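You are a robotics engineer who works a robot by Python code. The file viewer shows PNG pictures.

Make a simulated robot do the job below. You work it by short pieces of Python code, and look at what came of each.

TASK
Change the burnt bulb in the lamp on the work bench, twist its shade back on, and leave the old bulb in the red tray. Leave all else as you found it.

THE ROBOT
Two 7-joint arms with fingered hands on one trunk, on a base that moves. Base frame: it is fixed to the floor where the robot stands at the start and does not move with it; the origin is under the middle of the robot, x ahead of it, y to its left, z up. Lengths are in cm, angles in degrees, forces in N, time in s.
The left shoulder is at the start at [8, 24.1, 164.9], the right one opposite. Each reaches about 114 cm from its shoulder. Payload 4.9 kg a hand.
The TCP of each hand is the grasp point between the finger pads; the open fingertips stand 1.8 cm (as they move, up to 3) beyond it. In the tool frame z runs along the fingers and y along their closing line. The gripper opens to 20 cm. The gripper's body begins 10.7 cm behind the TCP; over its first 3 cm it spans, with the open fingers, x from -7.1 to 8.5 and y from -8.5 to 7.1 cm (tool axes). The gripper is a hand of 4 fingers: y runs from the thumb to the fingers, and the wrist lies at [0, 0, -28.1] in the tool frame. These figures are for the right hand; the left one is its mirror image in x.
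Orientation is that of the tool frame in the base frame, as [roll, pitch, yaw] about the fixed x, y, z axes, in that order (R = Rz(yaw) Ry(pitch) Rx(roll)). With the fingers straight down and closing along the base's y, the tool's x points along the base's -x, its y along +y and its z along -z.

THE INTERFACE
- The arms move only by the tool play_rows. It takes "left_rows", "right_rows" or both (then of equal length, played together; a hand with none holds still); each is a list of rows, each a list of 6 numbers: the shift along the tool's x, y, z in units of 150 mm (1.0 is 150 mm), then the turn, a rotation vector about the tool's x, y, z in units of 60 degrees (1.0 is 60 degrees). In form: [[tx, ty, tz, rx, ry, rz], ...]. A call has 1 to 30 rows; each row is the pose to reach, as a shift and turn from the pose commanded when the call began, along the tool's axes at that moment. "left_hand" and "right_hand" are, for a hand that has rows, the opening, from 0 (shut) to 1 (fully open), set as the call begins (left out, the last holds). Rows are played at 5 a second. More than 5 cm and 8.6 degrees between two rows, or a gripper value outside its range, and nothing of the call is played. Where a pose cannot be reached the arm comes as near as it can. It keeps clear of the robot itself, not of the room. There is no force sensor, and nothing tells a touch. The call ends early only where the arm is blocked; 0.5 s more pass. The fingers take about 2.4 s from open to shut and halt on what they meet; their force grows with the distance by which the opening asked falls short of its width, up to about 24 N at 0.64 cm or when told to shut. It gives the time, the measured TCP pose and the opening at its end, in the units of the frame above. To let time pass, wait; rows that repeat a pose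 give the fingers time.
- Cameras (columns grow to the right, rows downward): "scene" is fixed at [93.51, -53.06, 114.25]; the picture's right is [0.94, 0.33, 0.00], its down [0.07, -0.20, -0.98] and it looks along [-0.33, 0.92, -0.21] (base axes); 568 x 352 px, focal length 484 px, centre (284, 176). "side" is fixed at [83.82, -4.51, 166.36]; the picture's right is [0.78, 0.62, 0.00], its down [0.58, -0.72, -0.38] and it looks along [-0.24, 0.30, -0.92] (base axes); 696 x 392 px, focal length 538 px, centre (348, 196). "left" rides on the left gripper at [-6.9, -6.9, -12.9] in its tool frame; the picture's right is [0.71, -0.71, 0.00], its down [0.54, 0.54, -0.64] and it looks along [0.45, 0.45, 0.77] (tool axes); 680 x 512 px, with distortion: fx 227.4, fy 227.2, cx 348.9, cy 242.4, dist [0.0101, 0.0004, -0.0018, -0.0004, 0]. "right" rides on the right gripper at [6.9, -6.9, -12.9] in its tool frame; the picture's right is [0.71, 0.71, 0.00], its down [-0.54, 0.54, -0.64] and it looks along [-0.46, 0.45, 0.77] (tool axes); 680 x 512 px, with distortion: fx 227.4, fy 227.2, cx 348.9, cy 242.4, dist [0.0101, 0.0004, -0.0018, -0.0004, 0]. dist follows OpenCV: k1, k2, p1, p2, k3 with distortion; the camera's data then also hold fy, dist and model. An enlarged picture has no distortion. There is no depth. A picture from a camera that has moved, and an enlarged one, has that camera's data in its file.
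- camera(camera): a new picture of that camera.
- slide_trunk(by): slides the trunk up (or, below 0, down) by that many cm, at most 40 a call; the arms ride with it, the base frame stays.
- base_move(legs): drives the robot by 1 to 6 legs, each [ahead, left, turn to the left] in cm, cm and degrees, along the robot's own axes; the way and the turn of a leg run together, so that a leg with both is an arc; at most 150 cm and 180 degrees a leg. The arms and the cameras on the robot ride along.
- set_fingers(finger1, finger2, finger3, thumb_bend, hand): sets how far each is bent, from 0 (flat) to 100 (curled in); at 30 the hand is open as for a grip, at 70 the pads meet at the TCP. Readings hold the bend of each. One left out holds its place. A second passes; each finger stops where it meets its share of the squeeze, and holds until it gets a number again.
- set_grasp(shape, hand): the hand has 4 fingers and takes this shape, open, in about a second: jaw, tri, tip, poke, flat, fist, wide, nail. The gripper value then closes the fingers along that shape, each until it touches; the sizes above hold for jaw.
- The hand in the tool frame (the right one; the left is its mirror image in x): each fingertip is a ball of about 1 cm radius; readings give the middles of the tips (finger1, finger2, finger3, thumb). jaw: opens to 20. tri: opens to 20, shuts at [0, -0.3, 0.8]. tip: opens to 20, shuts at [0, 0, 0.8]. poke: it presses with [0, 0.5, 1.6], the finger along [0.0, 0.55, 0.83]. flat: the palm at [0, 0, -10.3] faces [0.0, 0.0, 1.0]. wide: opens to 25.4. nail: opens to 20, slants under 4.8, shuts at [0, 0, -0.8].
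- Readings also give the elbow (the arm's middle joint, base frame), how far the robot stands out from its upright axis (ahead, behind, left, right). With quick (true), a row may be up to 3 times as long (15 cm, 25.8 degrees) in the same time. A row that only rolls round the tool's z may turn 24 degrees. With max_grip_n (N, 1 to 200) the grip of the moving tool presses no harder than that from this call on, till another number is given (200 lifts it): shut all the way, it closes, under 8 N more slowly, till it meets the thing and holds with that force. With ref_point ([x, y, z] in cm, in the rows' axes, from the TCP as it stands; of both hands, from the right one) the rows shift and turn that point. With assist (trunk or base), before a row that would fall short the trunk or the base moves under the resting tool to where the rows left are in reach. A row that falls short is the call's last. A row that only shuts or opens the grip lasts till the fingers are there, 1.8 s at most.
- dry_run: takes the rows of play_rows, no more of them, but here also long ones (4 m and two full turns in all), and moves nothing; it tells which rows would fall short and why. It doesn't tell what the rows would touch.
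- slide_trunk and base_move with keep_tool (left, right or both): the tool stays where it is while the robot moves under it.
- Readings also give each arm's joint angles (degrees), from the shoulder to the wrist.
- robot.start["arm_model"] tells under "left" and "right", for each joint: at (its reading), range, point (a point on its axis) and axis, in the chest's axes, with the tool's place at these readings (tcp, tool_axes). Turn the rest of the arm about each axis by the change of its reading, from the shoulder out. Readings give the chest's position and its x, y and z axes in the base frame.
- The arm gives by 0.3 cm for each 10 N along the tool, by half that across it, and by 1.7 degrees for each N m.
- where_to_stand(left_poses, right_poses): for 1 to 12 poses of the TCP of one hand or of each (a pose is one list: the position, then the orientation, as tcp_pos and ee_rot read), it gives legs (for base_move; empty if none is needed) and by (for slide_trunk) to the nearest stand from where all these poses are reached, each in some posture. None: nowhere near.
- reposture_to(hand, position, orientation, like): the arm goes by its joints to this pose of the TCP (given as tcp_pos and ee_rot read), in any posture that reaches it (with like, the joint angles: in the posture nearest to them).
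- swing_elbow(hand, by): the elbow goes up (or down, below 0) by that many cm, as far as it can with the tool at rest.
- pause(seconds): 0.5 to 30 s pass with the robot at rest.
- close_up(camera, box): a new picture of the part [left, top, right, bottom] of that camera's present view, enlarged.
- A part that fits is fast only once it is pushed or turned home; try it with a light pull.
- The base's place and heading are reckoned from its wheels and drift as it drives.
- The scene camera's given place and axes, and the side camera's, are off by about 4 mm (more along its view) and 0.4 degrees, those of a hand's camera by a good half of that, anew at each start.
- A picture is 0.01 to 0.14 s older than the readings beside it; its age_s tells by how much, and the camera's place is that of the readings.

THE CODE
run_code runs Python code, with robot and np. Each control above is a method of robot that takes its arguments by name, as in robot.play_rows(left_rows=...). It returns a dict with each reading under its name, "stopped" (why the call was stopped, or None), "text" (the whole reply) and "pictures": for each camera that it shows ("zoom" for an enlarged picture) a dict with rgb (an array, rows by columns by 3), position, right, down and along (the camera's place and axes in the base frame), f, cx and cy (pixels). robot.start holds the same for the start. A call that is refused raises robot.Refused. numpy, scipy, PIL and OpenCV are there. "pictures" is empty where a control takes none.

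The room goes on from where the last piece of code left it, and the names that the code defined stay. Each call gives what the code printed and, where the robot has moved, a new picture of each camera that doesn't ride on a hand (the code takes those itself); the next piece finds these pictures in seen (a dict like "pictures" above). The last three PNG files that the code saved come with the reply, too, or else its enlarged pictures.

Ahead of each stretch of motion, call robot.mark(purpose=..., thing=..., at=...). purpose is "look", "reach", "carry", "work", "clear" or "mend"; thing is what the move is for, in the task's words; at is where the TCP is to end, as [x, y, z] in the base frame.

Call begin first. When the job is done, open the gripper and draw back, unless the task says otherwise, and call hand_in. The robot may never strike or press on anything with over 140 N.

Request:
begin()

```text
The code runs in /workdir/runs/start0.
t: 0.0
left_tcp_pos: [62.11, 33.98, 107.5]
left_ee_rot: [179.9, -0.1, 179.9]
left_width: 20.0
left_shape: jaw
left_bend: [30.0, 30.0, 30.0, 30.0]
left_fingertips: [[-11.01, 0.01, 0.77], [0.13, 11.03, 0.8], [11.02, -0.04, 0.82], [-0.02, -10.98, 0.81]]
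left_joint angles: [6.3, 14.7, 4.8, 99.9, -1.3, -114.3, 78.5]
left_elbow: [23.15, 25.93, 122.6]
right_tcp_pos: [58.32, -6.84, 100.67]
right_ee_rot: [-179.9, -0.1, -180.0]
right_width: 20.0
right_shape: jaw
right_bend: [30.0, 30.0, 30.0, 30.0]
right_fingertips: [[10.88, -0.12, 0.76], [-0.02, 10.81, 0.78], [-10.81, 0.03, 0.81], [-0.03, -10.93, 0.75]]
right_joint angles: [-9.2, 10.3, -11.4, 95.8, 2.0, -105.7, -69.0]
right_elbow: [19.66, -21.4, 121.55]
trunk travel left (down, up): [-66.7, 17.3]
robot x, y, heading: [0.07, -0.08, -0.1]
stands out: [74.2, 30.0, 46.0, 32.9]
chest position: [0.55, 0.07, 164.79]
chest axes: [[1.0, 0.0, -0.0036], [0.0, 1.0, -0.0007], [0.0036, 0.0007, 1.0]]
at 0 s; pictures: scene, side
```

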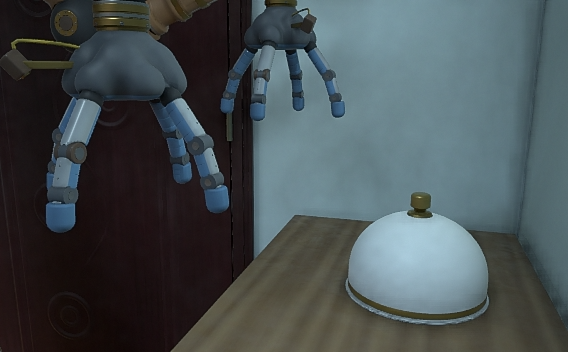

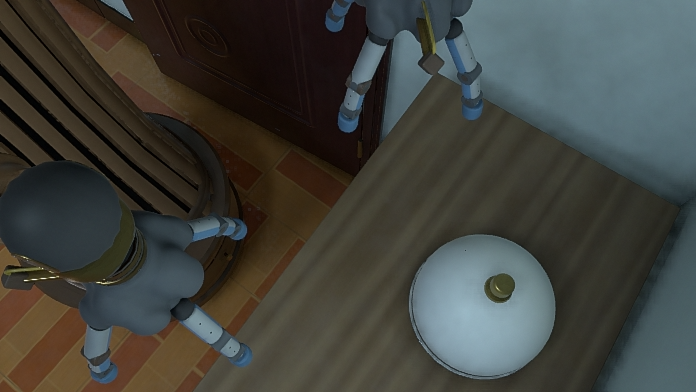

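```python
from PIL import Image
import numpy as np
def save(p,name,scale=1):
    im=Image.fromarray(np.asarray(p['rgb']).astype(np.uint8))
    if scale!=1: im=im.resize((int(im.width*scale),int(im.height*scale)),Image.LANCZOS)
    im.save(name)
L=robot.camera(camera='left'); R=robot.camera(camera='right')
print(L['text']); print(L['pictures'].keys())
pl=L['pictures']['left']; pr=R['pictures']['right']
for p in (pl,pr): print({k:v for k,v in p.items() if k!='rgb'})
save(pl,'l.png',1.5); save(pr,'r.png',1.5)
print(robot.start.keys()); print(robot.start['arm_model'])
```

```text
taken
dict_keys(['left'])
{'position': array([ 69.12,  26.87, 120.62]), 'right': array([-0.7067, -0.7076,  0.0011]), 'down': array([-0.5414,  0.5417,  0.643 ]), 'along': array([-0.4555,  0.4538, -0.7659]), 'f': 227.4, 'cx': 348.9, 'cy': 242.4, 'fy': 227.2, 'dist': array([ 0.0101,  0.0004, -0.0018, -0.0004,  0.    ]), 'model': 'radial', 'age_s': 0.021}
{'position': array([ 51.33, -13.7 , 113.53]), 'right': array([-0.7062,  0.708 , -0.0012]), 'down': array([0.5425, 0.5422, 0.6417]), 'along': array([ 0.455 ,  0.4525, -0.767 ]), 'f': 227.4, 'cx': 348.9, 'cy': 242.4, 'fy': 227.2, 'dist': array([ 0.0101,  0.0004, -0.0018, -0.0004,  0.    ]), 'model': 'radial', 'age_s': 0.019}
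dict_keys(['stopped', 'text', 't', 'left_tcp_pos', 'left_ee_rot', 'left_width', 'left_shape', 'left_bend', 'left_fingertips', 'left_joint angles', 'left_elbow', 'right_tcp_pos', 'right_ee_rot', 'right_width', 'right_shape', 'right_bend', 'right_fingertips', 'right_joint angles', 'right_elbow', 'trunk travel left (down, up)', 'robot x, y, heading', 'stands out', 'chest position', 'chest axes', 'pictures', 'arm_model'])
{'left': {'at': [6.3, 14.66, 4.79, 99.87, -1.3, -114.32, 78.53], 'range': [[-107.0, 107.0], [-66.0, 124.0], [-147.0, 147.0], [2.0, 147.0], [-164.0, 164.0], [-115.0, 115.0], [-172.0, 172.0]], 'point': [[7.36, 23.97, 11.09], [7.4, 23.98, 0.06], [10.82, 24.36, -12.91], [22.73, 26.03, -42.11], [36.21, 28.67, -40.35], [61.2, 33.75, -28.63], [61.25, 33.75, -35.63]], 'axis': [[-0.0036, -0.0007, 1.0], [0.1097, -0.994, -0.0003], [-0.255, -0.0284, 0.9665], [0.1895, -0.9817, 0.0211], [-0.8904, -0.1808, -0.4176], [0.1988, -0.98, 0.0005], [-0.0063, -0.0007, 1.0]], 'slides': [False, False, False, False, False, False, False], 'tcp': [61.38, 33.77, -56.7], 'tool_axes': [[-1.0, 0.0001, -0.0063], [0.0001, 1.0, 0.0007], [0.0063, 0.0007, -1.0]]}, 'right': {'at': [-9.2, 10.3, -11.41, 95.76, 2.05, -105.71, -69.01], 'range': [[-107.0, 107.0], [-66.0, 124.0], [-147.0, 147.0], [2.0, 147.0], [-164.0, 164.0], [-115.0, 115.0], [-172.0, 172.0]], 'point': [[7.36, -24.22, 11.06], [7.4, -24.21, 0.02], [9.82, -23.82, -13.17], [19.26, -21.45, -43.2], [32.23, -16.63, -43.53], [57.41, -6.96, -35.76], [57.46, -6.95, -42.76]], 'axis': [[0.0036, 0.0007, -1.0], [0.16, -0.9871, -0.0001], [0.18, 0.0293, -0.9832], [0.3488, -0.9365, 0.036], [0.897, 0.3447, 0.2766], [0.3583, -0.9336, 0.0016], [0.0063, 0.0007, -1.0]], 'slides': [False, False, False, False, False, False, False], 'tcp': [57.59, -6.94, -63.83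], 'tool_axes': [[-1.0, -0.0001, -0.0063], [-0.0001, 1.0, 0.0007], [0.0063, 0.0007, -1.0]]}}
at 0 s; pictures: l.png, r.png
```

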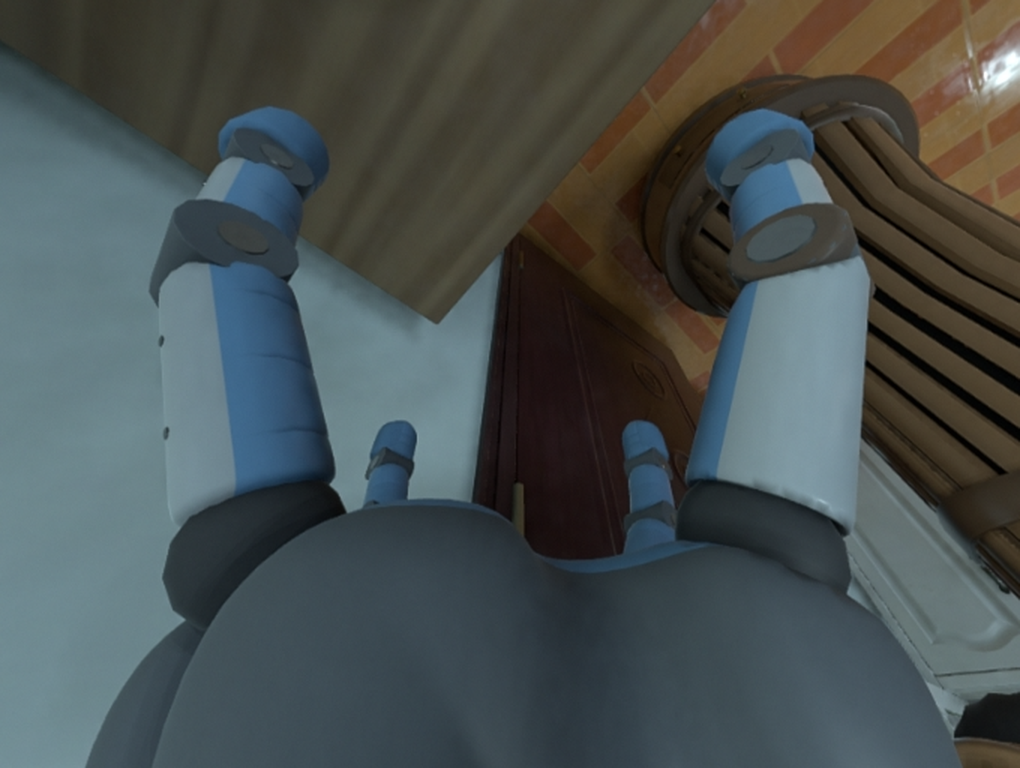

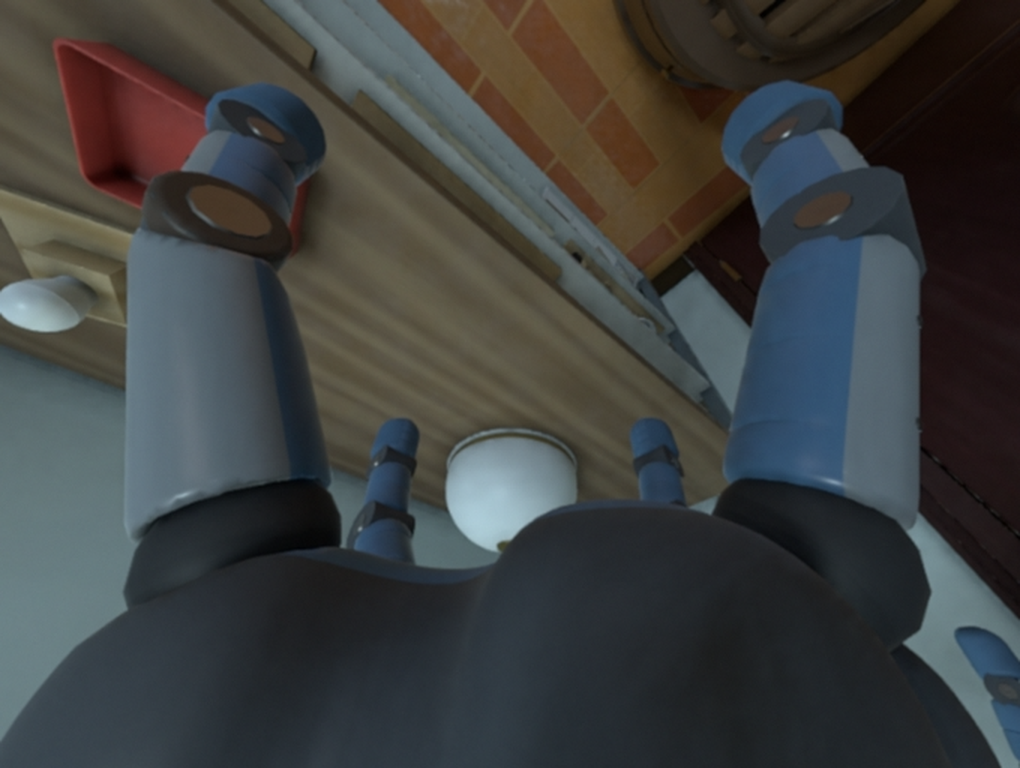

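```python
z1=robot.close_up(camera='scene',box=[330,175,510,335])['pictures']['zoom']
z2=robot.close_up(camera='side',box=[390,220,580,392])['pictures']['zoom']
z3=robot.close_up(camera='right',box=[0,0,240,240])['pictures']['zoom']
for p in (z1,z2,z3): print({k:v for k,v in p.items() if k!='rgb'}, p['rgb'].shape)
save(z1,'a.png');save(z2,'b.png');save(z3,'c.png')
```

```text
{'position': array([ 93.51, -53.06, 114.25]), 'right': array([0.943 , 0.3328, 0.    ]), 'down': array([ 0.0715, -0.2026, -0.9766]), 'along': array([-0.3251,  0.921 , -0.2149]), 'f': 1063.8, 'cx': -15.2, 'cy': 2.2, 'age_s': 0.082} (352, 568, 3)
{'position': array([ 83.82,  -4.51, 166.36]), 'right': array([0.7822, 0.623 , 0.    ]), 'down': array([ 0.5753, -0.7223, -0.3838]), 'along': array([-0.2391,  0.3002, -0.9234]), 'f': 1227.3, 'cx': 35.8, 'cy': -54.7, 'age_s': 0.104} (392, 696, 3)
{'position': array([ 51.33, -13.7 , 113.53]), 'right': array([-0.7062,  0.708 , -0.0012]), 'down': array([0.5425, 0.5422, 0.6417]), 'along': array([ 0.455 ,  0.4525, -0.767 ]), 'f': 493.7, 'cx': 777.0, 'cy': 516.2, 'age_s': 0.019} (513, 680, 3)
at 0 s; pictures: a.png, b.png, c.png
```

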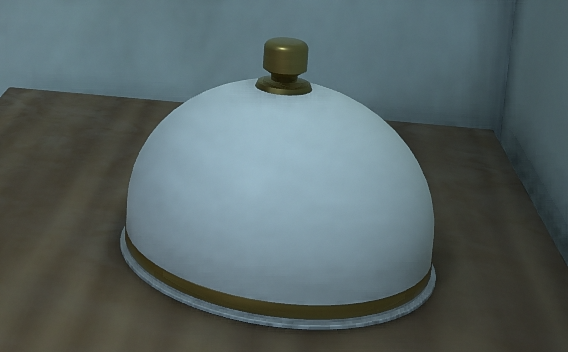

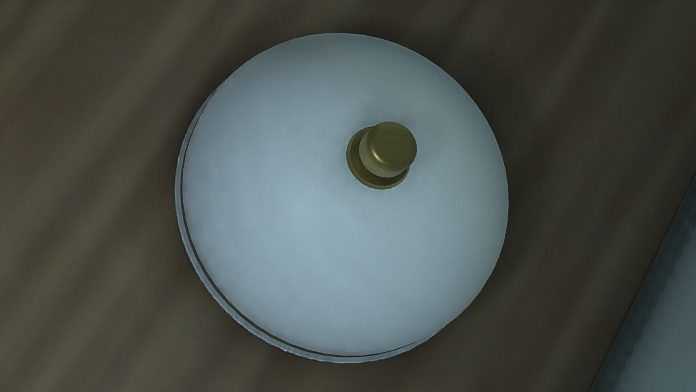

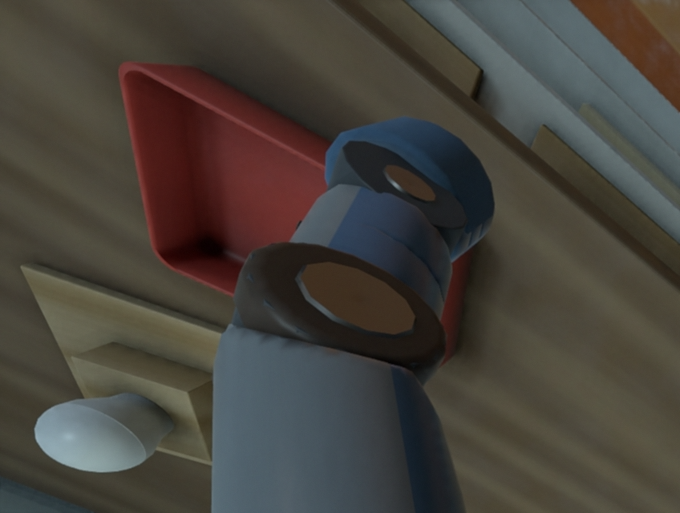

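```python
import cv2
from scipy.spatial.transform import Rotation as Rot
from scipy.optimize import least_squares
def ray(p,u,v):
    fx=p['f']; fy=p.get('fy',fx)
    if 'dist' in p and p['dist'] is not None:
        K=np.array([[fx,0,p['cx']],[0,fy,p['cy']],[0,0,1.]])
        x,y=cv2.undistortPoints(np.array([[[u,v]]],float),K,np.array(p['dist'],float))[0,0]
    else: x=(u-p['cx'])/fx; y=(v-p['cy'])/fy
    d=np.array(p['along'])+x*np.array(p['right'])+y*np.array(p['down'])
    return np.array(p['position'],float), d/np.linalg.norm(d)
def proj(p,X):
    X=np.atleast_2d(X)-np.array(p['position'])
    c=np.stack([X@p['right'],X@p['down'],X@p['along']],1)
    fx=p['f']; fy=p.get('fy',fx)
    if 'dist' in p and p['dist'] is not None:
        K=np.array([[fx,0,p['cx']],[0,fy,p['cy']],[0,0,1.]])
        return cv2.projectPoints(c,np.zeros(3),np.zeros(3),K,np.array(p['dist'],float))[0][:,0]
    return np.stack([p['cx']+fx*c[:,0]/c[:,2],p['cy']+fy*c[:,1]/c[:,2]],1)
def tri(*obs):
    A=np.zeros((3,3));b=np.zeros(3);rs=[]
    for p,u,v in obs:
        o,d=ray(p,u,v);M=np.eye(3)-np.outer(d,d);A+=M;b+=M@o;rs.append((o,d))
    X=np.linalg.solve(A,b)
    return X.round(2),[round(float(np.linalg.norm(np.cross(X-o,d))),2) for o,d in rs]
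def onz(p,u,v,z):
    o,d=ray(p,u,v);return (o+d*(z-o[2])/d[2]).round(2)
S0=robot.start['pictures']['scene'];D0=robot.start['pictures']['side']
print('knob top',tri((z1,286,43),(z2,392,147)))
print('bench corner',tri((S0,296,215),(D0,439,73),(pl,438/1.5,323/1.5)))
print('bench corner2',tri((S0,518,234),(D0,683,206)))
k1=robot.close_up(camera='scene',box=[390,180,450,230])['pictures']['zoom']
k2=robot.close_up(camera='side',box=[470,265,530,310])['pictures']['zoom']
k3=robot.close_up(camera='right',box=[280,270,400,380])['pictures']['zoom']
save(k1,'a.png');save(k2,'b.png');save(k3,'c.png')
for p in (k1,k2,k3): print(p['f'],p['cx'],p['cy'])
```

```text
knob top (array([89.57, 21.46, 95.61]), [0.16, 0.16])
bench corner (array([58.81, 54.53, 79.64]), [0.16, 0.32, 0.17])
bench corner2 (array([108.15,  58.72,  79.14]), [0.13, 0.13])
3404.2 -673.4 -28.2
4691.0 -976.1 -601.1
1060.1 381.2 -128.8
at 0 s; pictures: a.png, b.png, c.png
```

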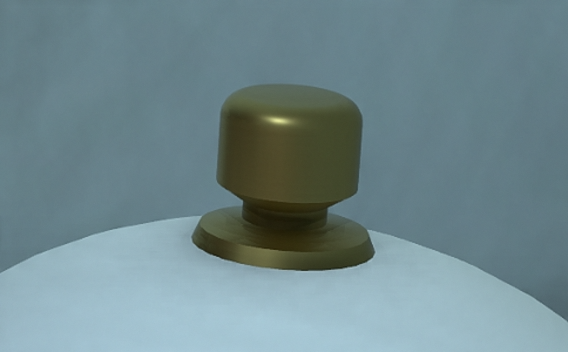

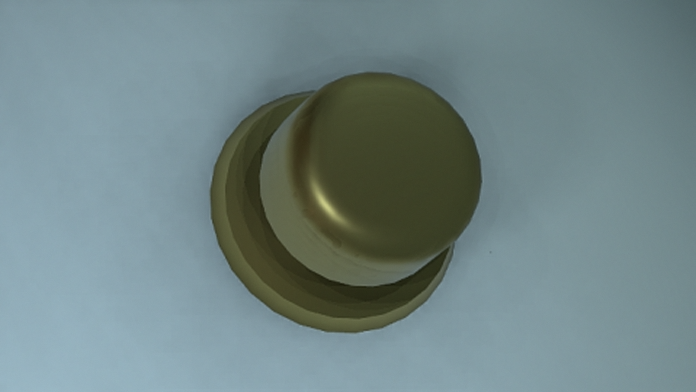

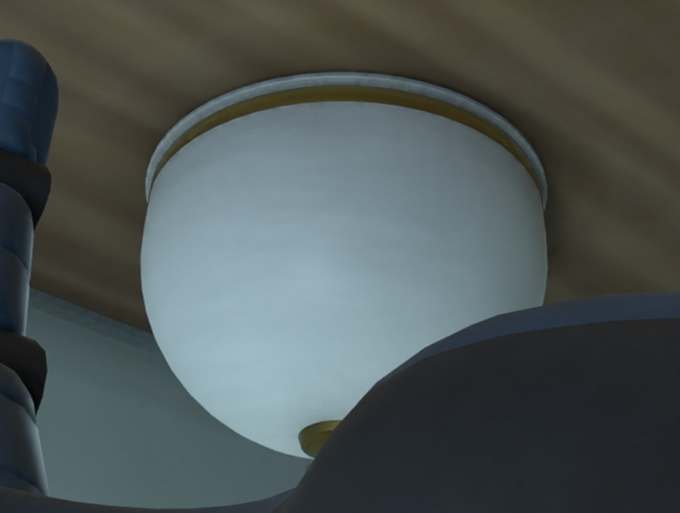

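```python
print('knob top',tri((k1,292,99),(k2,386,163)))
zb=79.4
for n,(u,v) in dict(a=(174,350),b=(296,215),c=(518,234),d=(566,339)).items(): print('scene',n,onz(S0,u,v,zb))
for n,(u,v) in dict(a=(196,391),b=(439,73),c=(683,206),d=(592,391)).items(): print('side',n,onz(D0,u,v,zb))
for (u,v) in [(340,0),(680,287)]: print('front edge',onz(z3,u,v,zb))
for z in (82,83,84):
  print('tray',z,[onz(z3,u,v,z) for u,v in [(122,64),(157,255),(447,358)]])
print('board',[onz(z3,u,v,80) for u,v in [(22,266),(90,410),(210,462)]])
print('block',[onz(z3,u,v,82.5) for u,v in [(72,358),(190,391),(205,455)]])
for z in (86,88,90,92): print('bulb',z,onz(z3,92,435,z))
def fitcircle(obs,x0,fixz=None):
    def res(q):
        z=q[3] if fixz is None else fixz
        r=[]
        for p,pts in obs:
            for u,v in pts:
                o,d=ray(p,u,v);X=o+d*(z-o[2])/d[2]
                r.append((np.hypot(X[0]-q[0],X[1]-q[1])-q[2])*abs(d[2])**0.5)
        return r
    s=least_squares(res,x0);return s.x.round(2),np.round(s.fun,2)
print(fitcircle([(z1,[(120,241),(140,274),(200,307),(280,326),(350,329),(410,311),(437,278)]),(z2,[(175,190),(186,128),(187,257),(230,319),(290,356),(345,364)]),(k3,[(146,190),(172,130),(240,89),(345,71),(450,93),(520,137),(548,195)])],[89,21,11,80]))
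```

```text
knob top (array([89.56, 21.54, 95.66]), [0.12, 0.12])
scene a [61.89 -5.52 79.4 ]
scene b [58.39 55.28 79.4 ]
scene c [108.18  57.96  79.4 ]
scene d [109.45  13.99  79.4 ]
side a [ 63.23 -15.74  79.4 ]
side b [59.02 54.85 79.4 ]
side c [107.95  58.51  79.4 ]
side d [110.31  21.76  79.4 ]
front edge [ 63.51 -31.3   79.4 ]
front edge [ 62.29 -11.72  79.4 ]
tray 82 [array([ 72.18, -36.61,  82.  ]), array([ 81.43, -34.34,  82.  ]), array([ 75.77, -20.01,  82.  ])]
tray 83 [array([ 71.52, -35.89,  83.  ]), array([ 80.47, -33.69,  83.  ]), array([ 74.99, -19.81,  83.  ])]
tray 84 [array([ 70.86, -35.16,  84.  ]), array([ 79.52, -33.03,  84.  ]), array([ 74.22, -19.61,  84.  ])]
board [array([ 90.08, -41.53,  80.  ]), array([100.36, -37.8 ,  80.  ]), array([ 99.72, -30.55,  80.  ])]
block [array([ 92.55, -37.1 ,  82.5 ]), array([ 90.01, -31.31,  82.5 ]), array([ 95.61, -29.67,  82.5 ])]
bulb 86 [ 93.87 -33.27  86.  ]
bulb 88 [ 90.78 -31.85  88.  ]
bulb 90 [ 87.69 -30.42  90.  ]
bulb 92 [ 84.6 -29.   92. ]
(array([89.56, 21.47, 11.07, 80.08]), array([ 0.07, -0.03, -0.05,  0.02,  0.15, -0.1 , -0.13, -0.16,  0.  ,
       -0.  ,  0.11,  0.17,  0.05, -0.1 , -0.14, -0.06,  0.11, -0.07,
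       -0.06,  0.16]))
at 0 s; pictures: none, as the robot has not moved
```

```python
for z in (0,5):
  print(z,[onz(D0,u,v,z) for u,v in [(170,114),(215,145),(244,205),(225,275),(195,305),(60,300)]])
print('chair top?',tri((D0,243,205),(pl,650/1.5,200/1.5)))
print([onz(pr,u/1.5,v/1.5,0) for u,v in [(615,0),(640,50),(690,88),(850,60),(925,0)]])
print([onz(pl,u/1.5,v/1.5,0) for u,v in [(642,220),(680,130),(760,78),(850,75),(915,130)]])
print('floor/bench line',[onz(pr,u/1.5,v/1.5,0) for u,v in [(378,0),(500,140),(640,272)]])
AM=robot.start['arm_model']
def fk(hand,q):
    m=AM[hand];T=np.eye(4);pts=[]
    for i in range(7):
        a=np.array(m['axis'][i]);a=a/np.linalg.norm(a);p=np.array(m['point'][i])
        pts.append(T[:3,:3]@p+T[:3,3])
        Rm=Rot.from_rotvec(a*np.radians(q[i]-m['at'][i])).as_matrix()
        Ti=np.eye(4);Ti[:3,:3]=Rm;Ti[:3,3]=p-Rm@p;T=T@Ti
    return T[:3,:3]@np.array(m['tcp'])+T[:3,3], T[:3,:3]@np.array(m['tool_axes']).T, np.array(pts)
def Rrpy(r): return Rot.from_euler('xyz',r,degrees=True).as_matrix()
def ik(hand,pos,Rm,chest,q0,yaw=0):
    Rz=Rot.from_euler('z',yaw,degrees=True).as_matrix()
    pos=Rz.T@(np.array(pos)-chest);Rm=Rz.T@Rm
    lo,hi=np.array(AM[hand]['range']).T
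    def res(q):
        p,Rr,_=fk(hand,q)
        return np.r_[p-pos,30*Rot.from_matrix(Rr@Rm.T).as_rotvec(),0.002*(q-q0)]
    s=least_squares(res,np.clip(q0,lo+.1,hi-.1),bounds=(lo,hi))
    return s.x.round(0),round(float(np.linalg.norm(s.fun[:6])),2)
Rd=Rrpy([180,0,180])
for ch in ([0.5,0,164.8],[15.5,0,164.8],[20.5,0,164.8],[20.5,0,155],[20.5,5,155],[20.5,0,148]):
    ch=np.array(ch);print(ch)
    for h,p in (('left',[89.5,21.5,95]),('left',[89.5,21.5,110]),('left',[75,38,110]),('right',[89.5,21.5,88]),('right',[89.5,21.5,100]),('right',[90,-31,88]),('right',[76,-27,84])):
        print('  ',h,p,*ik(h,p,Rd,ch,np.array(AM[h]['at'])))
r=robot.where_to_stand(left_poses=[[89.5,21.5,95,180,0,180],[89.5,21.5,112,180,0,180]],right_poses=[[89.5,21.5,87,180,0,180],[92,-32,87,180,0,180],[76,-27,83,180,0,180]]);print(r['text'])
```

```text
0 [array([-28.74,  34.78,   0.  ]), array([-7.47, 35.76,  0.  ]), array([15.73, 25.51,  0.  ]), array([27.21,  4.31,  0.  ]), array([26.51, -8.33,  0.  ]), array([ -7.29, -33.28,   0.  ])]
5 [array([-25.36,  33.59,   5.  ]), array([-4.73, 34.55,  5.  ]), array([17.78, 24.61,  5.  ]), array([28.91,  4.04,  5.  ]), array([28.23, -8.22,  5.  ]), array([ -4.55, -32.41,   5.  ])]
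chair top? (array([26.37, 20.94, 23.54]), [1.14, 1.14])
[array([27.62, -8.04,  0.  ]), array([28.13,  3.14,  0.  ]), array([23.01, 18.43,  0.  ]), array([-6.92, 41.55,  0.  ]), array([-21.18,  42.11,  -0.  ])]
[array([13.94, 24.73,  0.  ]), array([27.94,  3.2 ,  0.  ]), array([ 23.2 , -17.54,   0.  ]), array([  6.68, -34.51,   0.  ]), array([-20.66, -44.36,   0.  ])]
floor/bench line [array([ 65.76, -46.14,   0.  ]), array([65.68, -8.76,  0.  ]), array([59.65, 52.65,  0.  ])]
[  0.5   0.  164.8]
   left [89.5, 21.5, 95] [ -2.  57.   0.  11.  -0. -63.  92.] 4.12
   left [89.5, 21.5, 110] [ -2.  60.   3.  23.  -3. -84.  91.] 0.01
   left [75, 38, 110] [   9.   33.    4.   74.   -3. -107.   77.] 0.0
   right [89.5, 21.5, 88] [-29.  54.  -7.  11.   6. -50. -60.] 15.32
   right [89.5, 21.5, 100] [-27.  62. -26.  11.  23. -59. -58.] 10.92
   right [90, -31, 88] [  5.  52.  -0.  11.  -0. -55. -95.] 7.43
   right [76, -27, 84] [  4.  43.  -8.  19.   6. -62. -91.] 0.01
[ 15.5   0.  164.8]
   left [89.5, 21.5, 95] [ -4.  29.   3.  60.  -1. -89.  91.] 0.0
   left [89.5, 21.5, 110] [  -4.   30.    3.   79.   -1. -109.   91.] 0.0
   left [75, 38, 110] [ -27.   21.   53.  103.  -19. -115.   58.] 0.0
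   right [89.5, 21.5, 88] [-33.  52. -17.  11.  15. -56. -54.] 6.33
   right [89.5, 21.5, 100] [-34.  60.  -9.  11.   8. -69. -55.] 1.8
   right [90, -31, 88] [  9.  34.  -8.  42.   4. -76. -94.] 0.0
   right [76, -27, 84] [  6.  11.  -4.  71.   1. -82. -92.] 0.0
[ 20.5   0.  164.8]
   left [89.5, 21.5, 95] [ -4.  21.   2.  72.  -1. -93.  92.] 0.0
   left [89.5, 21.5, 110] [  -4.   24.    2.   89.   -1. -113.   92.] 0.0
   left [75, 38, 110] [ -44.   23.   74.  110.  -24. -115.   50.] 0.0
   right [89.5, 21.5, 88] [-35.  51. -11.  11.  10. -58. -52.] 3.57
   right [89.5, 21.5, 100] [-34.  49.  -9.  31.   7. -81. -51.] 0.0
   right [90, -31, 88] [ 10.  24.  -6.  58.   2. -82. -95.] 0.0
   right [76, -27, 84] [  4.   4.  -1.  80.   0. -84. -93.] 0.0
[ 20.5   0.  155. ]
   left [89.5, 21.5, 95] [  -4.   22.    2.   84.   -1. -107.   92.] 0.0
   left [89.5, 21.5, 110] [ -42.   42.   59.   96.  -39. -115.   62.] 0.0
   left [75, 38, 110] [ -43.   43.   82.  117.  -49. -115.   29.] 0.0
   right [89.5, 21.5, 88] [-35.  53.  -8.  22.   7. -74. -52.] 0.01
   right [89.5, 21.5, 100] [-33.  46.  -9.  51.   7. -97. -50.] 0.0
   right [90, -31, 88] [ 10.  22.  -5.  74.   2. -97. -95.] 0.0
   right [76, -27, 84] [  4.   3.  -1.  94.  -0. -98. -93.] 0.0
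[ 20.5   5.  155. ]
   left [89.5, 21.5, 95] [  -8.   23.    1.   83.   -0. -106.   97.] 0.0
   left [89.5, 21.5, 110] [ -45.   42.   58.   95.  -39. -115.   67.] 0.0
   left [75, 38, 110] [ -50.   44.   83.  119.  -49. -115.   34.] 0.0
   right [89.5, 21.5, 88] [-30.  43. -10.  41.   7. -83. -54.] 0.0
   right [89.5, 21.5, 100] [ -28.   41.  -10.   60.    7. -101.  -53.] 0.0
   right [90, -31, 88] [ 14.  23.  -5.  73.   2. -96. -99.] 0.0
   right [76, -27, 84] [  7.   4.   2.  94.  -0. -98. -99.] 0.0
[ 20.5   0.  148. ]
   left [89.5, 21.5, 95] [   7.   25.  -13.   90.    6. -115.   97.] 0.01
   left [89.5, 21.5, 110] [ -45.   53.   65.   99.  -54. -115.   53.] 0.0
   left [75, 38, 110] [ -41.   54.   80.  120.  -61. -115.   20.] 0.0
   right [89.5, 21.5, 88] [-33.  47.  -9.  43.   7. -89. -51.] 0.0
   right [89.5, 21.5, 100] [ -32.   48.   -9.   58.    7. -105.  -50.] 0.0
   right [90, -31, 88] [  10.   23.   -5.   82.    2. -106.  -95.] 0.0
   right [76, -27, 84] [   4.    4.   -1.  103.    0. -107.  -93.] 0.0
legs: [[22.5, 15.0, 0.0]]
by: -30.0
at 0 s; pictures: scene, side
```

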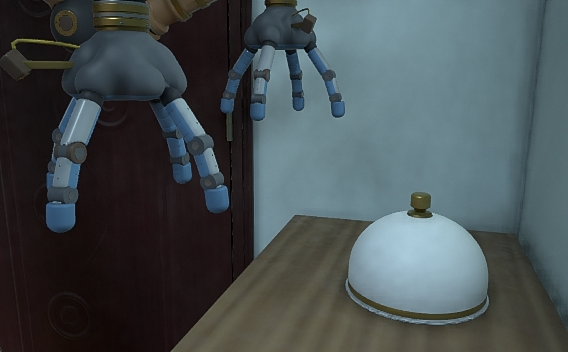

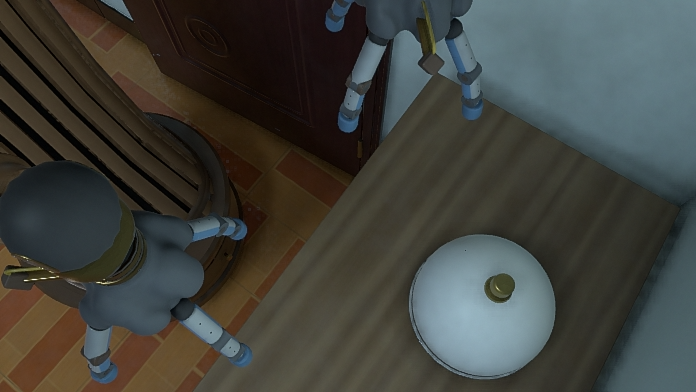

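```python
ST={}
def upd(r,show=True):
    ST.update({k:v for k,v in r.items() if k not in('pictures','text')})
    if show:
        print('t',r.get('t'),'stopped',r.get('stopped'))
        for h in('left','right'):
            print(h,r[h+'_tcp_pos'],r[h+'_ee_rot'],'w',r[h+'_width'],'q',r[h+'_joint angles'],'elbow',r[h+'_elbow'])
        print('chest',r['chest position'],'base',r['robot x, y, heading'])
    return r
robot.mark(purpose='reach',thing='lamp shade',at=[89.6,21.5,95.5])
r=upd(robot.base_move(legs=[[24,6,0]]))
print(r['text'])
pl=robot.camera(camera='left')['pictures']['left'];pr=robot.camera(camera='right')['pictures']['right']
save(pl,'l.png',1.5); save(pr,'r.png',1.5)
```

```text
t 2.4 stopped None
left [85.84, 39.22, 107.81] [-179.9, 0.0, 179.7] w 20.0 q [6.3, 14.6, 4.8, 100.0, -1.3, -114.4, 78.5] elbow [46.97, 31.7, 122.71]
right [81.79, -1.45, 100.68] [-179.9, 0.1, 179.7] w 20.0 q [-9.2, 10.3, -11.4, 95.8, 2.0, -105.8, -69.0] elbow [43.1, -15.86, 121.54]
chest [24.02, 5.88, 164.86] base [23.56, 5.68, -0.4]
t: 2.4
left_tcp_pos: [85.84, 39.22, 107.81]
left_ee_rot: [-179.9, 0.0, 179.7]
left_width: 20.0
left_shape: jaw
left_bend: [30.0, 30.0, 30.0, 30.0]
left_fingertips: [[-11.01, 0.01, 0.77], [0.13, 11.03, 0.8], [11.02, -0.04, 0.82], [-0.02, -10.98, 0.81]]
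left_joint angles: [6.3, 14.6, 4.8, 100.0, -1.3, -114.4, 78.5]
left_elbow: [46.97, 31.7, 122.71]
right_tcp_pos: [81.79, -1.45, 100.68]
right_ee_rot: [-179.9, 0.1, 179.7]
right_width: 20.0
right_shape: jaw
right_bend: [30.0, 30.0, 30.0, 30.0]
right_fingertips: [[10.88, -0.12, 0.76], [-0.02, 10.81, 0.78], [-10.81, 0.03, 0.81], [-0.03, -10.93, 0.75]]
right_joint angles: [-9.2, 10.3, -11.4, 95.8, 2.0, -105.8, -69.0]
right_elbow: [43.1, -15.86, 121.54]
trunk travel left (down, up): [-66.7, 17.3]
robot x, y, heading: [23.56, 5.68, -0.4]
stands out: [74.0, 30.0, 45.9, 33.0]
chest position: [24.02, 5.88, 164.86]
chest axes: [[1.0, -0.0057, -0.0022], [0.0057, 1.0, -0.0002], [0.0022, 0.0002, 1.0]]
at 2 s; pictures: scene, side, l.png, r.png
```

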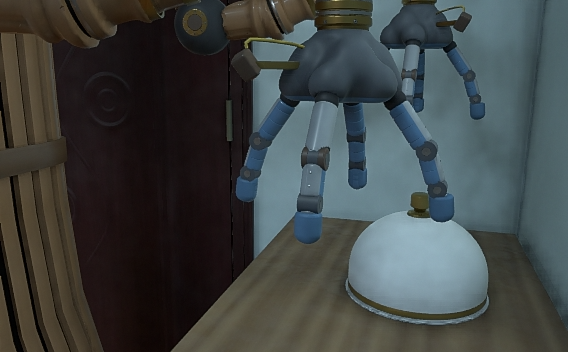

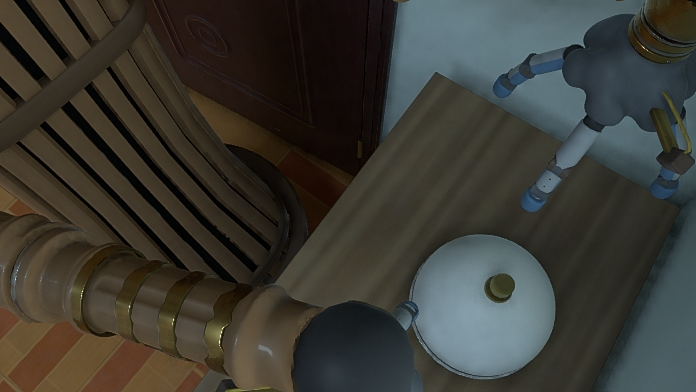

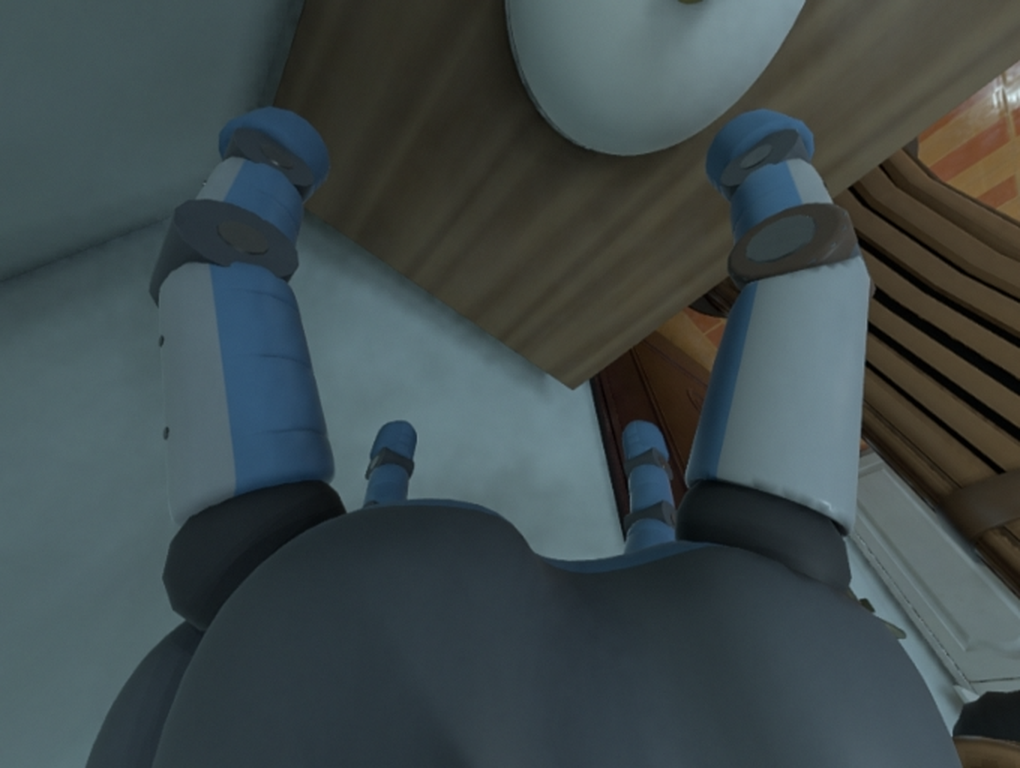

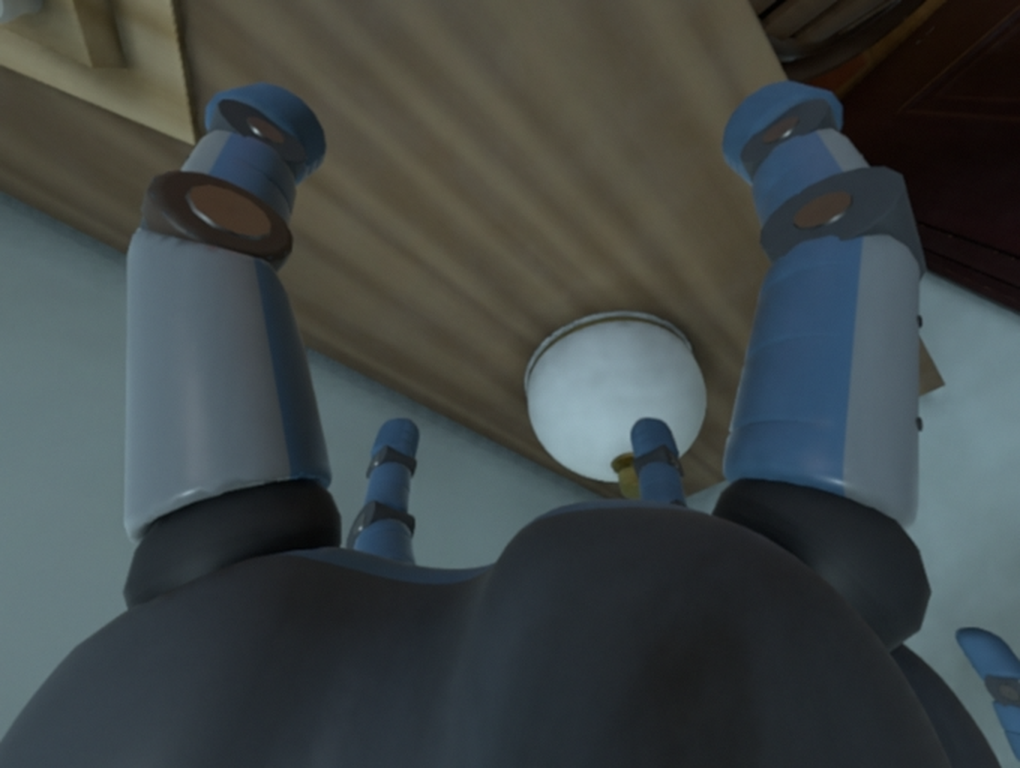

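```python
from PIL import ImageDraw
def pose(h,r=None):
    r=r or ST
    return np.array(r[h+'_tcp_pos'],float),Rrpy(r[h+'_ee_rot'])
def tips(h,r=None):
    r=r or ST
    p,Rm=pose(h,r);return p+np.array(r[h+'_fingertips'])@Rm.T
def circ(c,rad,z,n=72):
    a=np.linspace(0,2*np.pi,n,endpoint=False);return np.stack([c[0]+rad*np.cos(a),c[1]+rad*np.sin(a),np.full(n,z)],1)
def overlay(p,name,pts=(),balls=(),scale=2):
    im=Image.fromarray(np.asarray(p['rgb']).astype(np.uint8));im=im.resize((int(im.width*scale),int(im.height*scale)),Image.LANCZOS);d=ImageDraw.Draw(im)
    for P in pts:
        for u,v in (proj(p,P)+0.5)*scale: d.ellipse([u-1,v-1,u+1,v+1],fill=(255,0,0))
    for X,rad in balls:
        u,v=(proj(p,X)[0]+0.5)*scale;rr=scale*rad*p['f']/((X-p['position'])@p['along'])
        if rr>0: d.ellipse([u-rr,v-rr,u+rr,v+rr],outline=(255,255,0))
    im.save(name)
C=np.array([89.56,21.5])
B=[(t,1.0) for t in np.r_[tips('left'),tips('right')]]
overlay(seen['scene'],'a.png',[circ(C,11.07,80.08),circ(C,1.55,95.0,12)],B)
overlay(seen['side'],'b.png',[circ(C,11.07,80.08),circ(C,1.55,95.0,12)],B)
k4=robot.close_up(camera='right',box=[340,195,480,340])['pictures']['zoom']
overlay(k4,'c.png',[circ(C,11.07,80.08),circ(C,1.55,95.0,12)],[],1.5)
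```

```text
at 2 s; pictures: a.png, b.png, c.png
```

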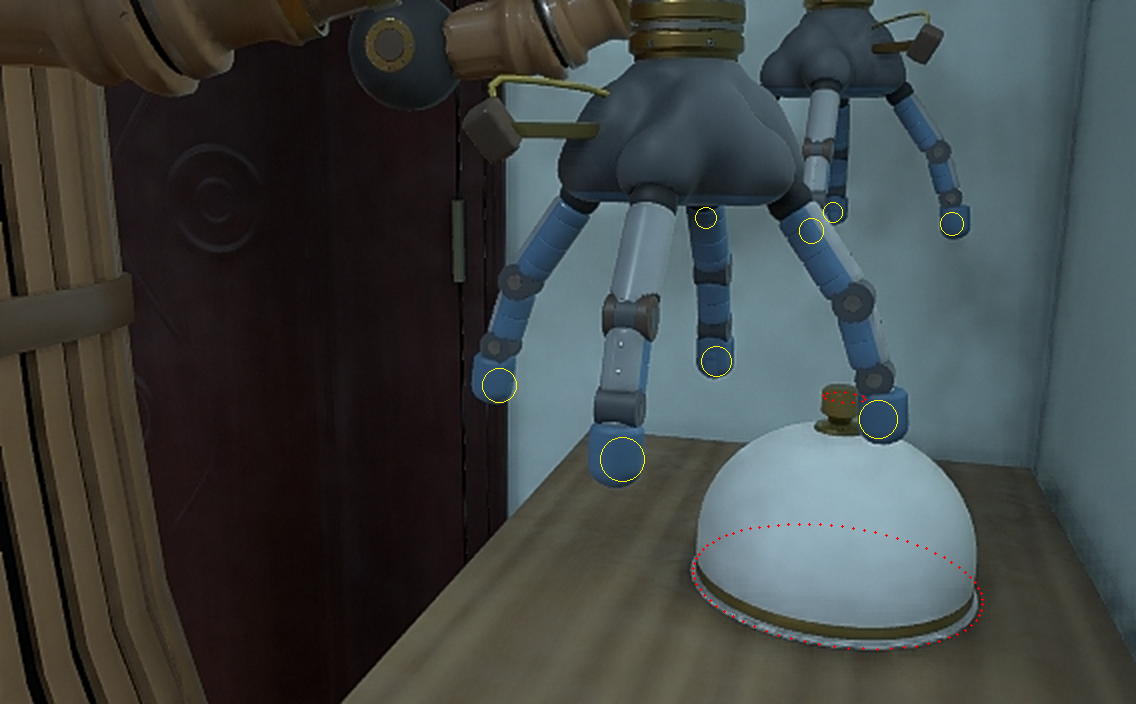

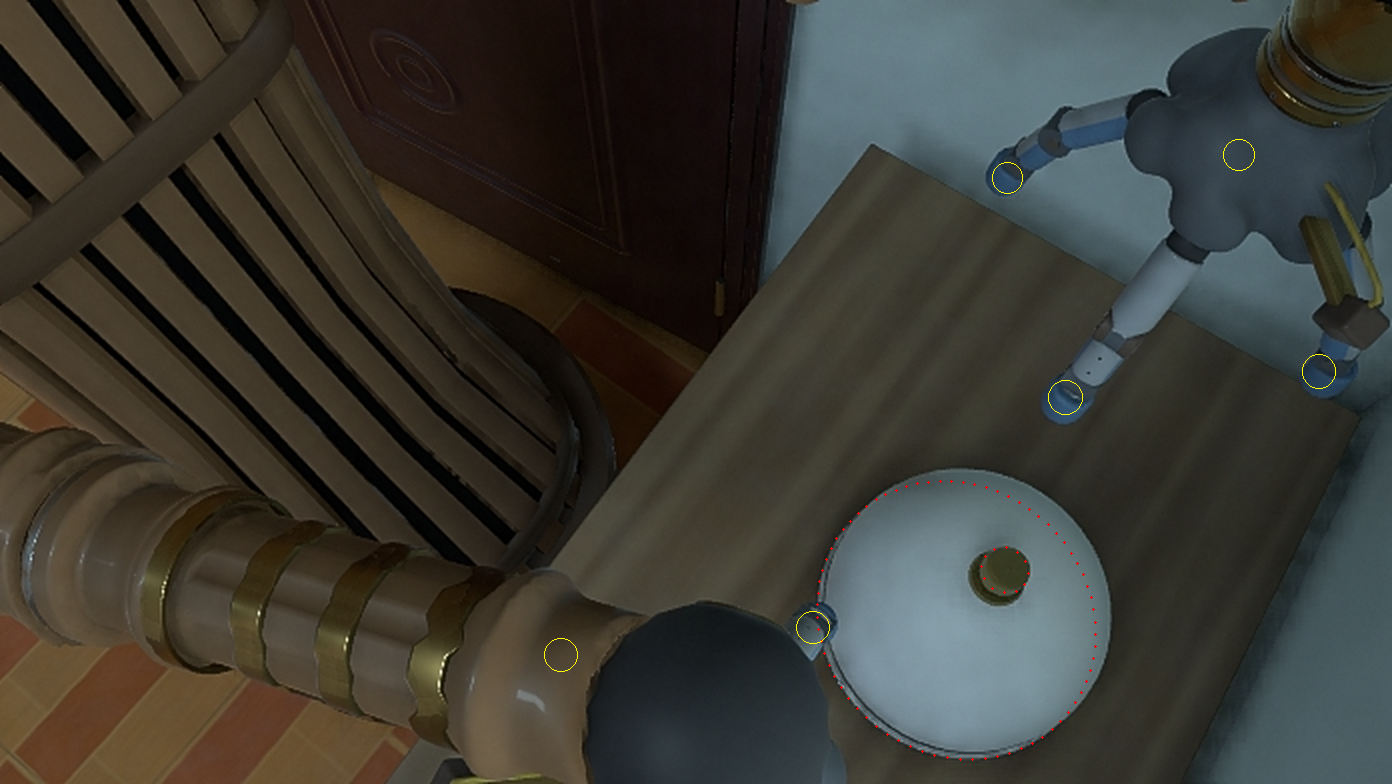

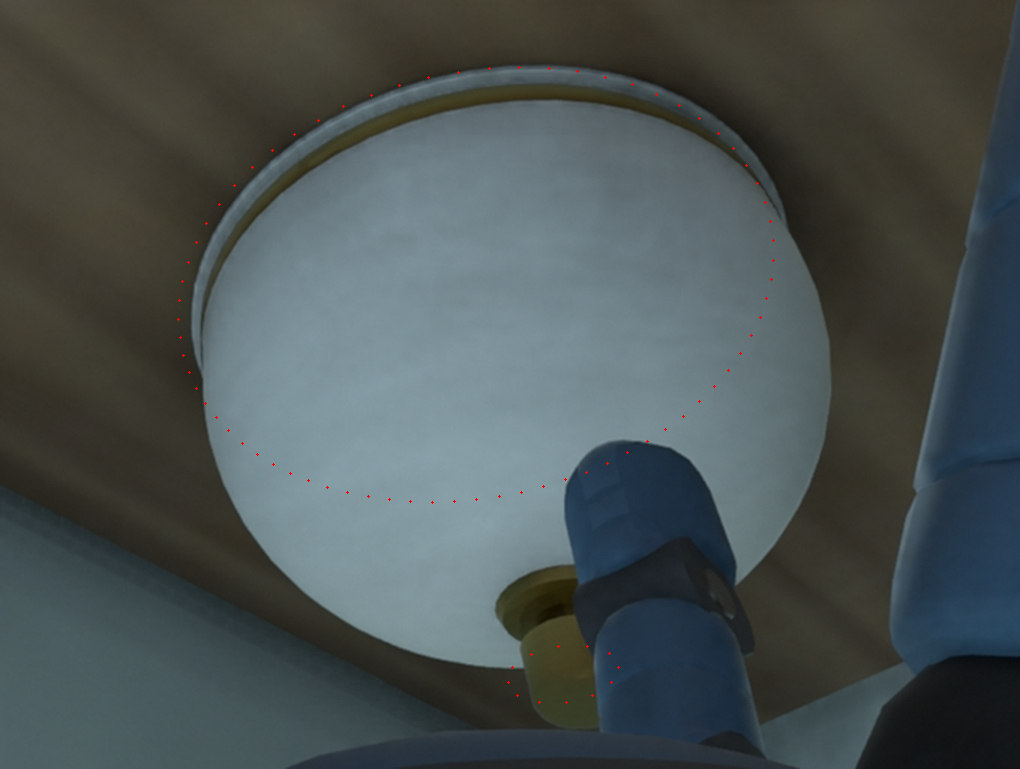

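```python
from scipy.spatial.transform import Slerp
from scipy.interpolate import PchipInterpolator
CMD={h:pose(h) for h in('left','right')}
def Ryaw(y): return Rrpy([180,0,180+y])
def yawof(Rm): return (Rot.from_matrix(Rm@Rd.T).as_rotvec(degrees=True))
def torows(h,poses):
    p0,R0=CMD[h];rows=[]
    for p,Rm in poses:
        rows.append([*map(float,R0.T@(np.array(p)-p0)/15.),*map(float,Rot.from_matrix(R0.T@Rm).as_rotvec(degrees=True)/60.)])
    return rows
def play(left=None,right=None,lh=None,rh=None,show=True,dry=False,**kw):
    a=dict(kw)
    if left is not None and right is not None:
        n=max(len(left),len(right));left=left+[left[-1]]*(n-len(left));right=right+[right[-1]]*(n-len(right))
    if left is not None: a['left_rows']=torows('left',left)
    if right is not None: a['right_rows']=torows('right',right)
    if dry:
        r=robot.dry_run(**a);print(r['text']);return r
    if lh is not None: a['left_hand']=float(lh)
    if rh is not None: a['right_hand']=float(rh)
    r=robot.play_rows(**a);upd(r,False)
    for h,P in(('left',left),('right',right)):
        if P is not None:
            CMD[h]=(np.array(P[-1][0],float),P[-1][1])
            if r['stopped']: CMD[h]=pose(h)
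            if show: report(h,r)
    return r
def report(h,r=None):
    r=r or ST
    p,Rm=pose(h,r)
    print(f"t={r['t']} stop={r['stopped']} {h} pos",p,'rot',yawof(Rm).round(1),'err',(p-CMD[h][0]).round(2),Rot.from_matrix(Rm@CMD[h][1].T).as_rotvec(degrees=True).round(1),'w',r[h+'_width'],'q',r[h+'_joint angles'],'chest z',r['chest position'][2])
def path(h,wps,yaw=None,Rend=None,n=None,step=3.5,astep=7.0):
    p0,R0=CMD[h];P=np.array([p0]+[np.array(w,float) for w in wps])
    if Rend is None: Rend=R0 if yaw is None else Ryaw(yaw)
    d=np.r_[0,np.cumsum(np.linalg.norm(np.diff(P,axis=0),axis=1)+1e-6)]
    f=PchipInterpolator(d/d[-1],P,axis=0)
    ang=np.degrees(Rot.from_matrix(R0.T@Rend).magnitude())
    if n is None: n=max(2,int(np.ceil(1.3*max(d[-1]/step,ang/astep))))
    t=np.arange(1,n+1)/n;s=0.5*t+0.5*(3*t**2-2*t**3)
    sl=Slerp([0,1],Rot.from_matrix([R0,Rend]))
    return [(f(x),sl(min(1,x)).as_matrix()) for x in s]
P=path('left',[[88.6,26,104.5],[89.4,21.7,100.5]],yaw=-45)
play(left=P,dry=True)
robot.mark(purpose='reach',thing='lamp shade knob',at=[89.4,21.7,95.5])
r=play(left=P,lh=0.33)
print(r['left_fingertips'],r['left_bend'])
pl=robot.camera(camera='left')['pictures']['left']
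overlay(pl,'l.png',[circ(C,1.55,95.3,16),circ(C,1.55,93.6,16)],[],1.5)
k1=robot.close_up(camera='scene',box=[360,150,480,230])['pictures']['zoom']
overlay(k1,'a.png',[circ(C,1.55,95.3,16),circ(C,1.55,93.6,16)],[(t,1.0) for t in tips('left')],1.5)
```

```text
every row is in reach
left fingertips at the last pose, as now bent (base frame): [[97.2, 13.9, 99.6], [97.2, 29.4, 99.6], [81.6, 29.5, 99.6], [81.6, 13.9, 99.6]]
t=4.6 stop=None left pos [ 89.56  21.75 100.32] rot [  0.1  -0.  -45.1] err [ 0.16  0.05 -0.18] [ 0.1 -0.1 -0.1] w 7.09 q [-2.6, 16.6, -6.6, 86.8, 1.9, -103.1, 54.5] chest z 164.91
[[-4.39, -0.03, 0.84], [-0.05, 4.45, 0.79], [4.46, -0.08, 0.78], [0.05, -4.83, 0.81]] [56.0, 56.0, 56.0, 55.0]
at 5 s; pictures: scene, side, l.png, a.png
```

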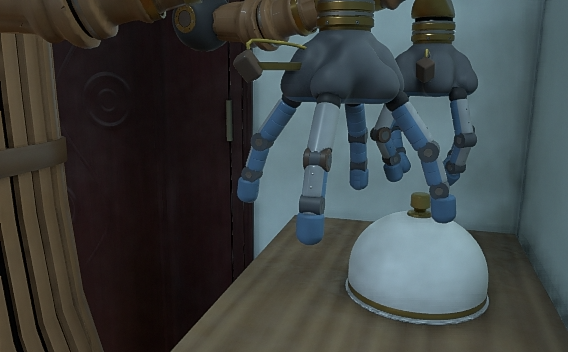

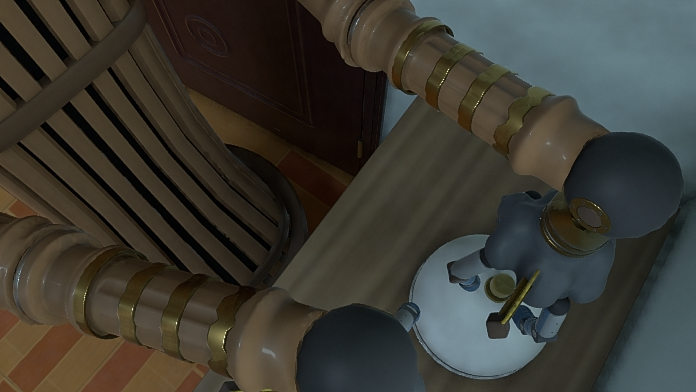

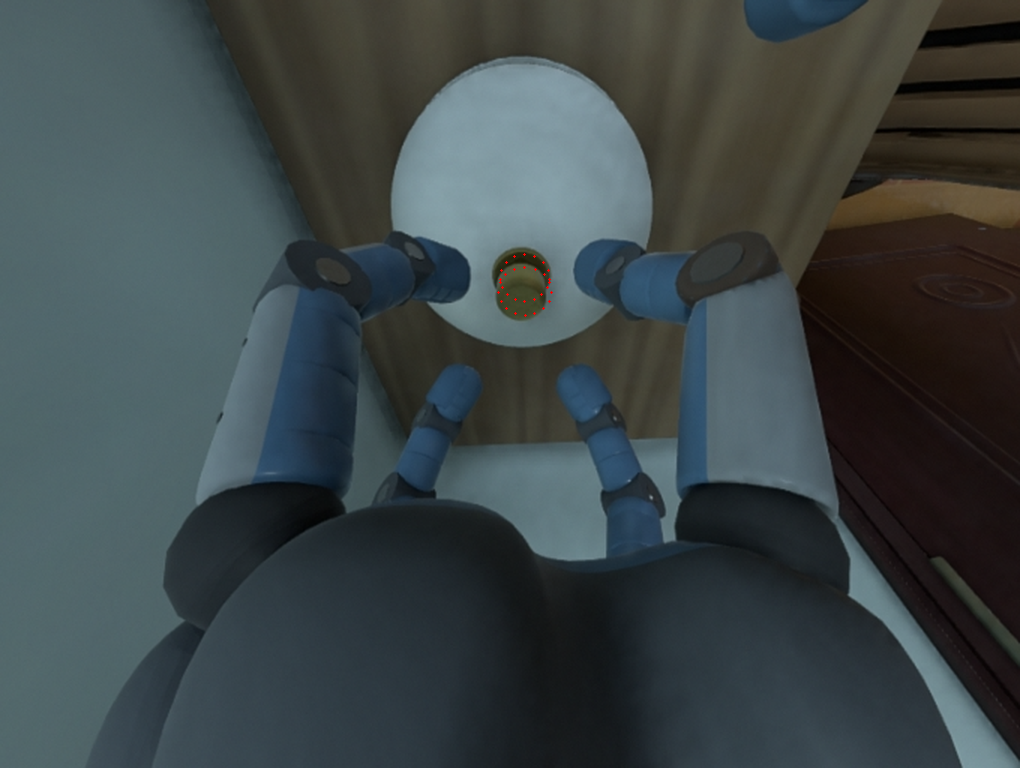

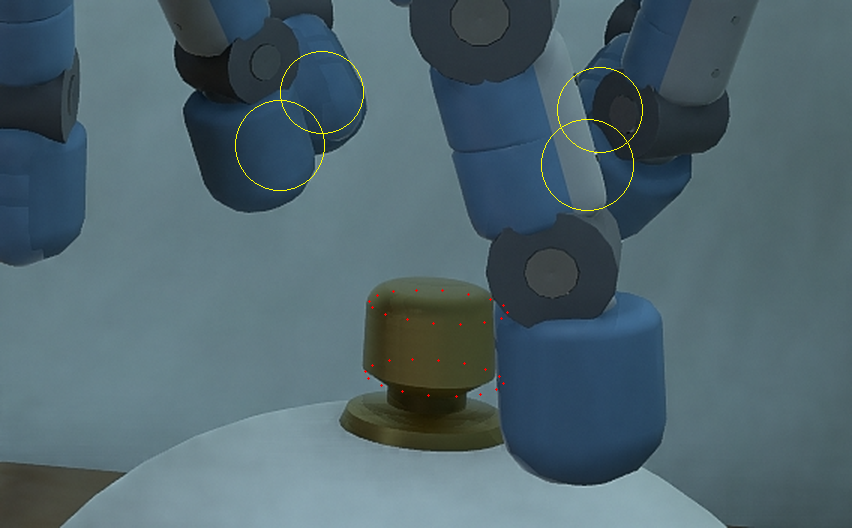

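```python
zl=robot.close_up(camera='left',box=[280,145,420,280])['pictures']['zoom']
overlay(zl,'l.png',[circ(C,1.55,95.3,16),circ(C,1.55,93.6,16)],[(t,1.0) for t in tips('left')],1.5)
zs=robot.close_up(camera='side',box=[440,240,580,360])['pictures']['zoom']
overlay(zs,'b.png',[circ(C,1.55,95.3,16)],[(t,1.0) for t in tips('left')],1.5)
# knob profile from the scene picture
def zat(p,u,v,c):
    o,d=ray(p,u,v);t=((np.array(c)-o[:2])@d[:2])/(d[:2]@d[:2]);X=o+t*d;return round(X[2],2),round(float(np.linalg.norm(X[:2]-c)),2)
for n,(u,v) in dict(topL=(366,303),botL=(363,366),neckL=(387,395),flL=(340,420),topR=(494,305),botR=(495,375)).items(): print(n,zat(k1,u/1.5,v/1.5,C))
```

```text
topL (np.float64(95.26), 1.61)
botL (np.float64(93.74), 1.6)
neckL (np.float64(93.07), 1.02)
flL (np.float64(92.39), 2.05)
topR (np.float64(95.42), 1.24)
botR (np.float64(93.76), 1.37)
at 5 s; pictures: l.png, b.png
```

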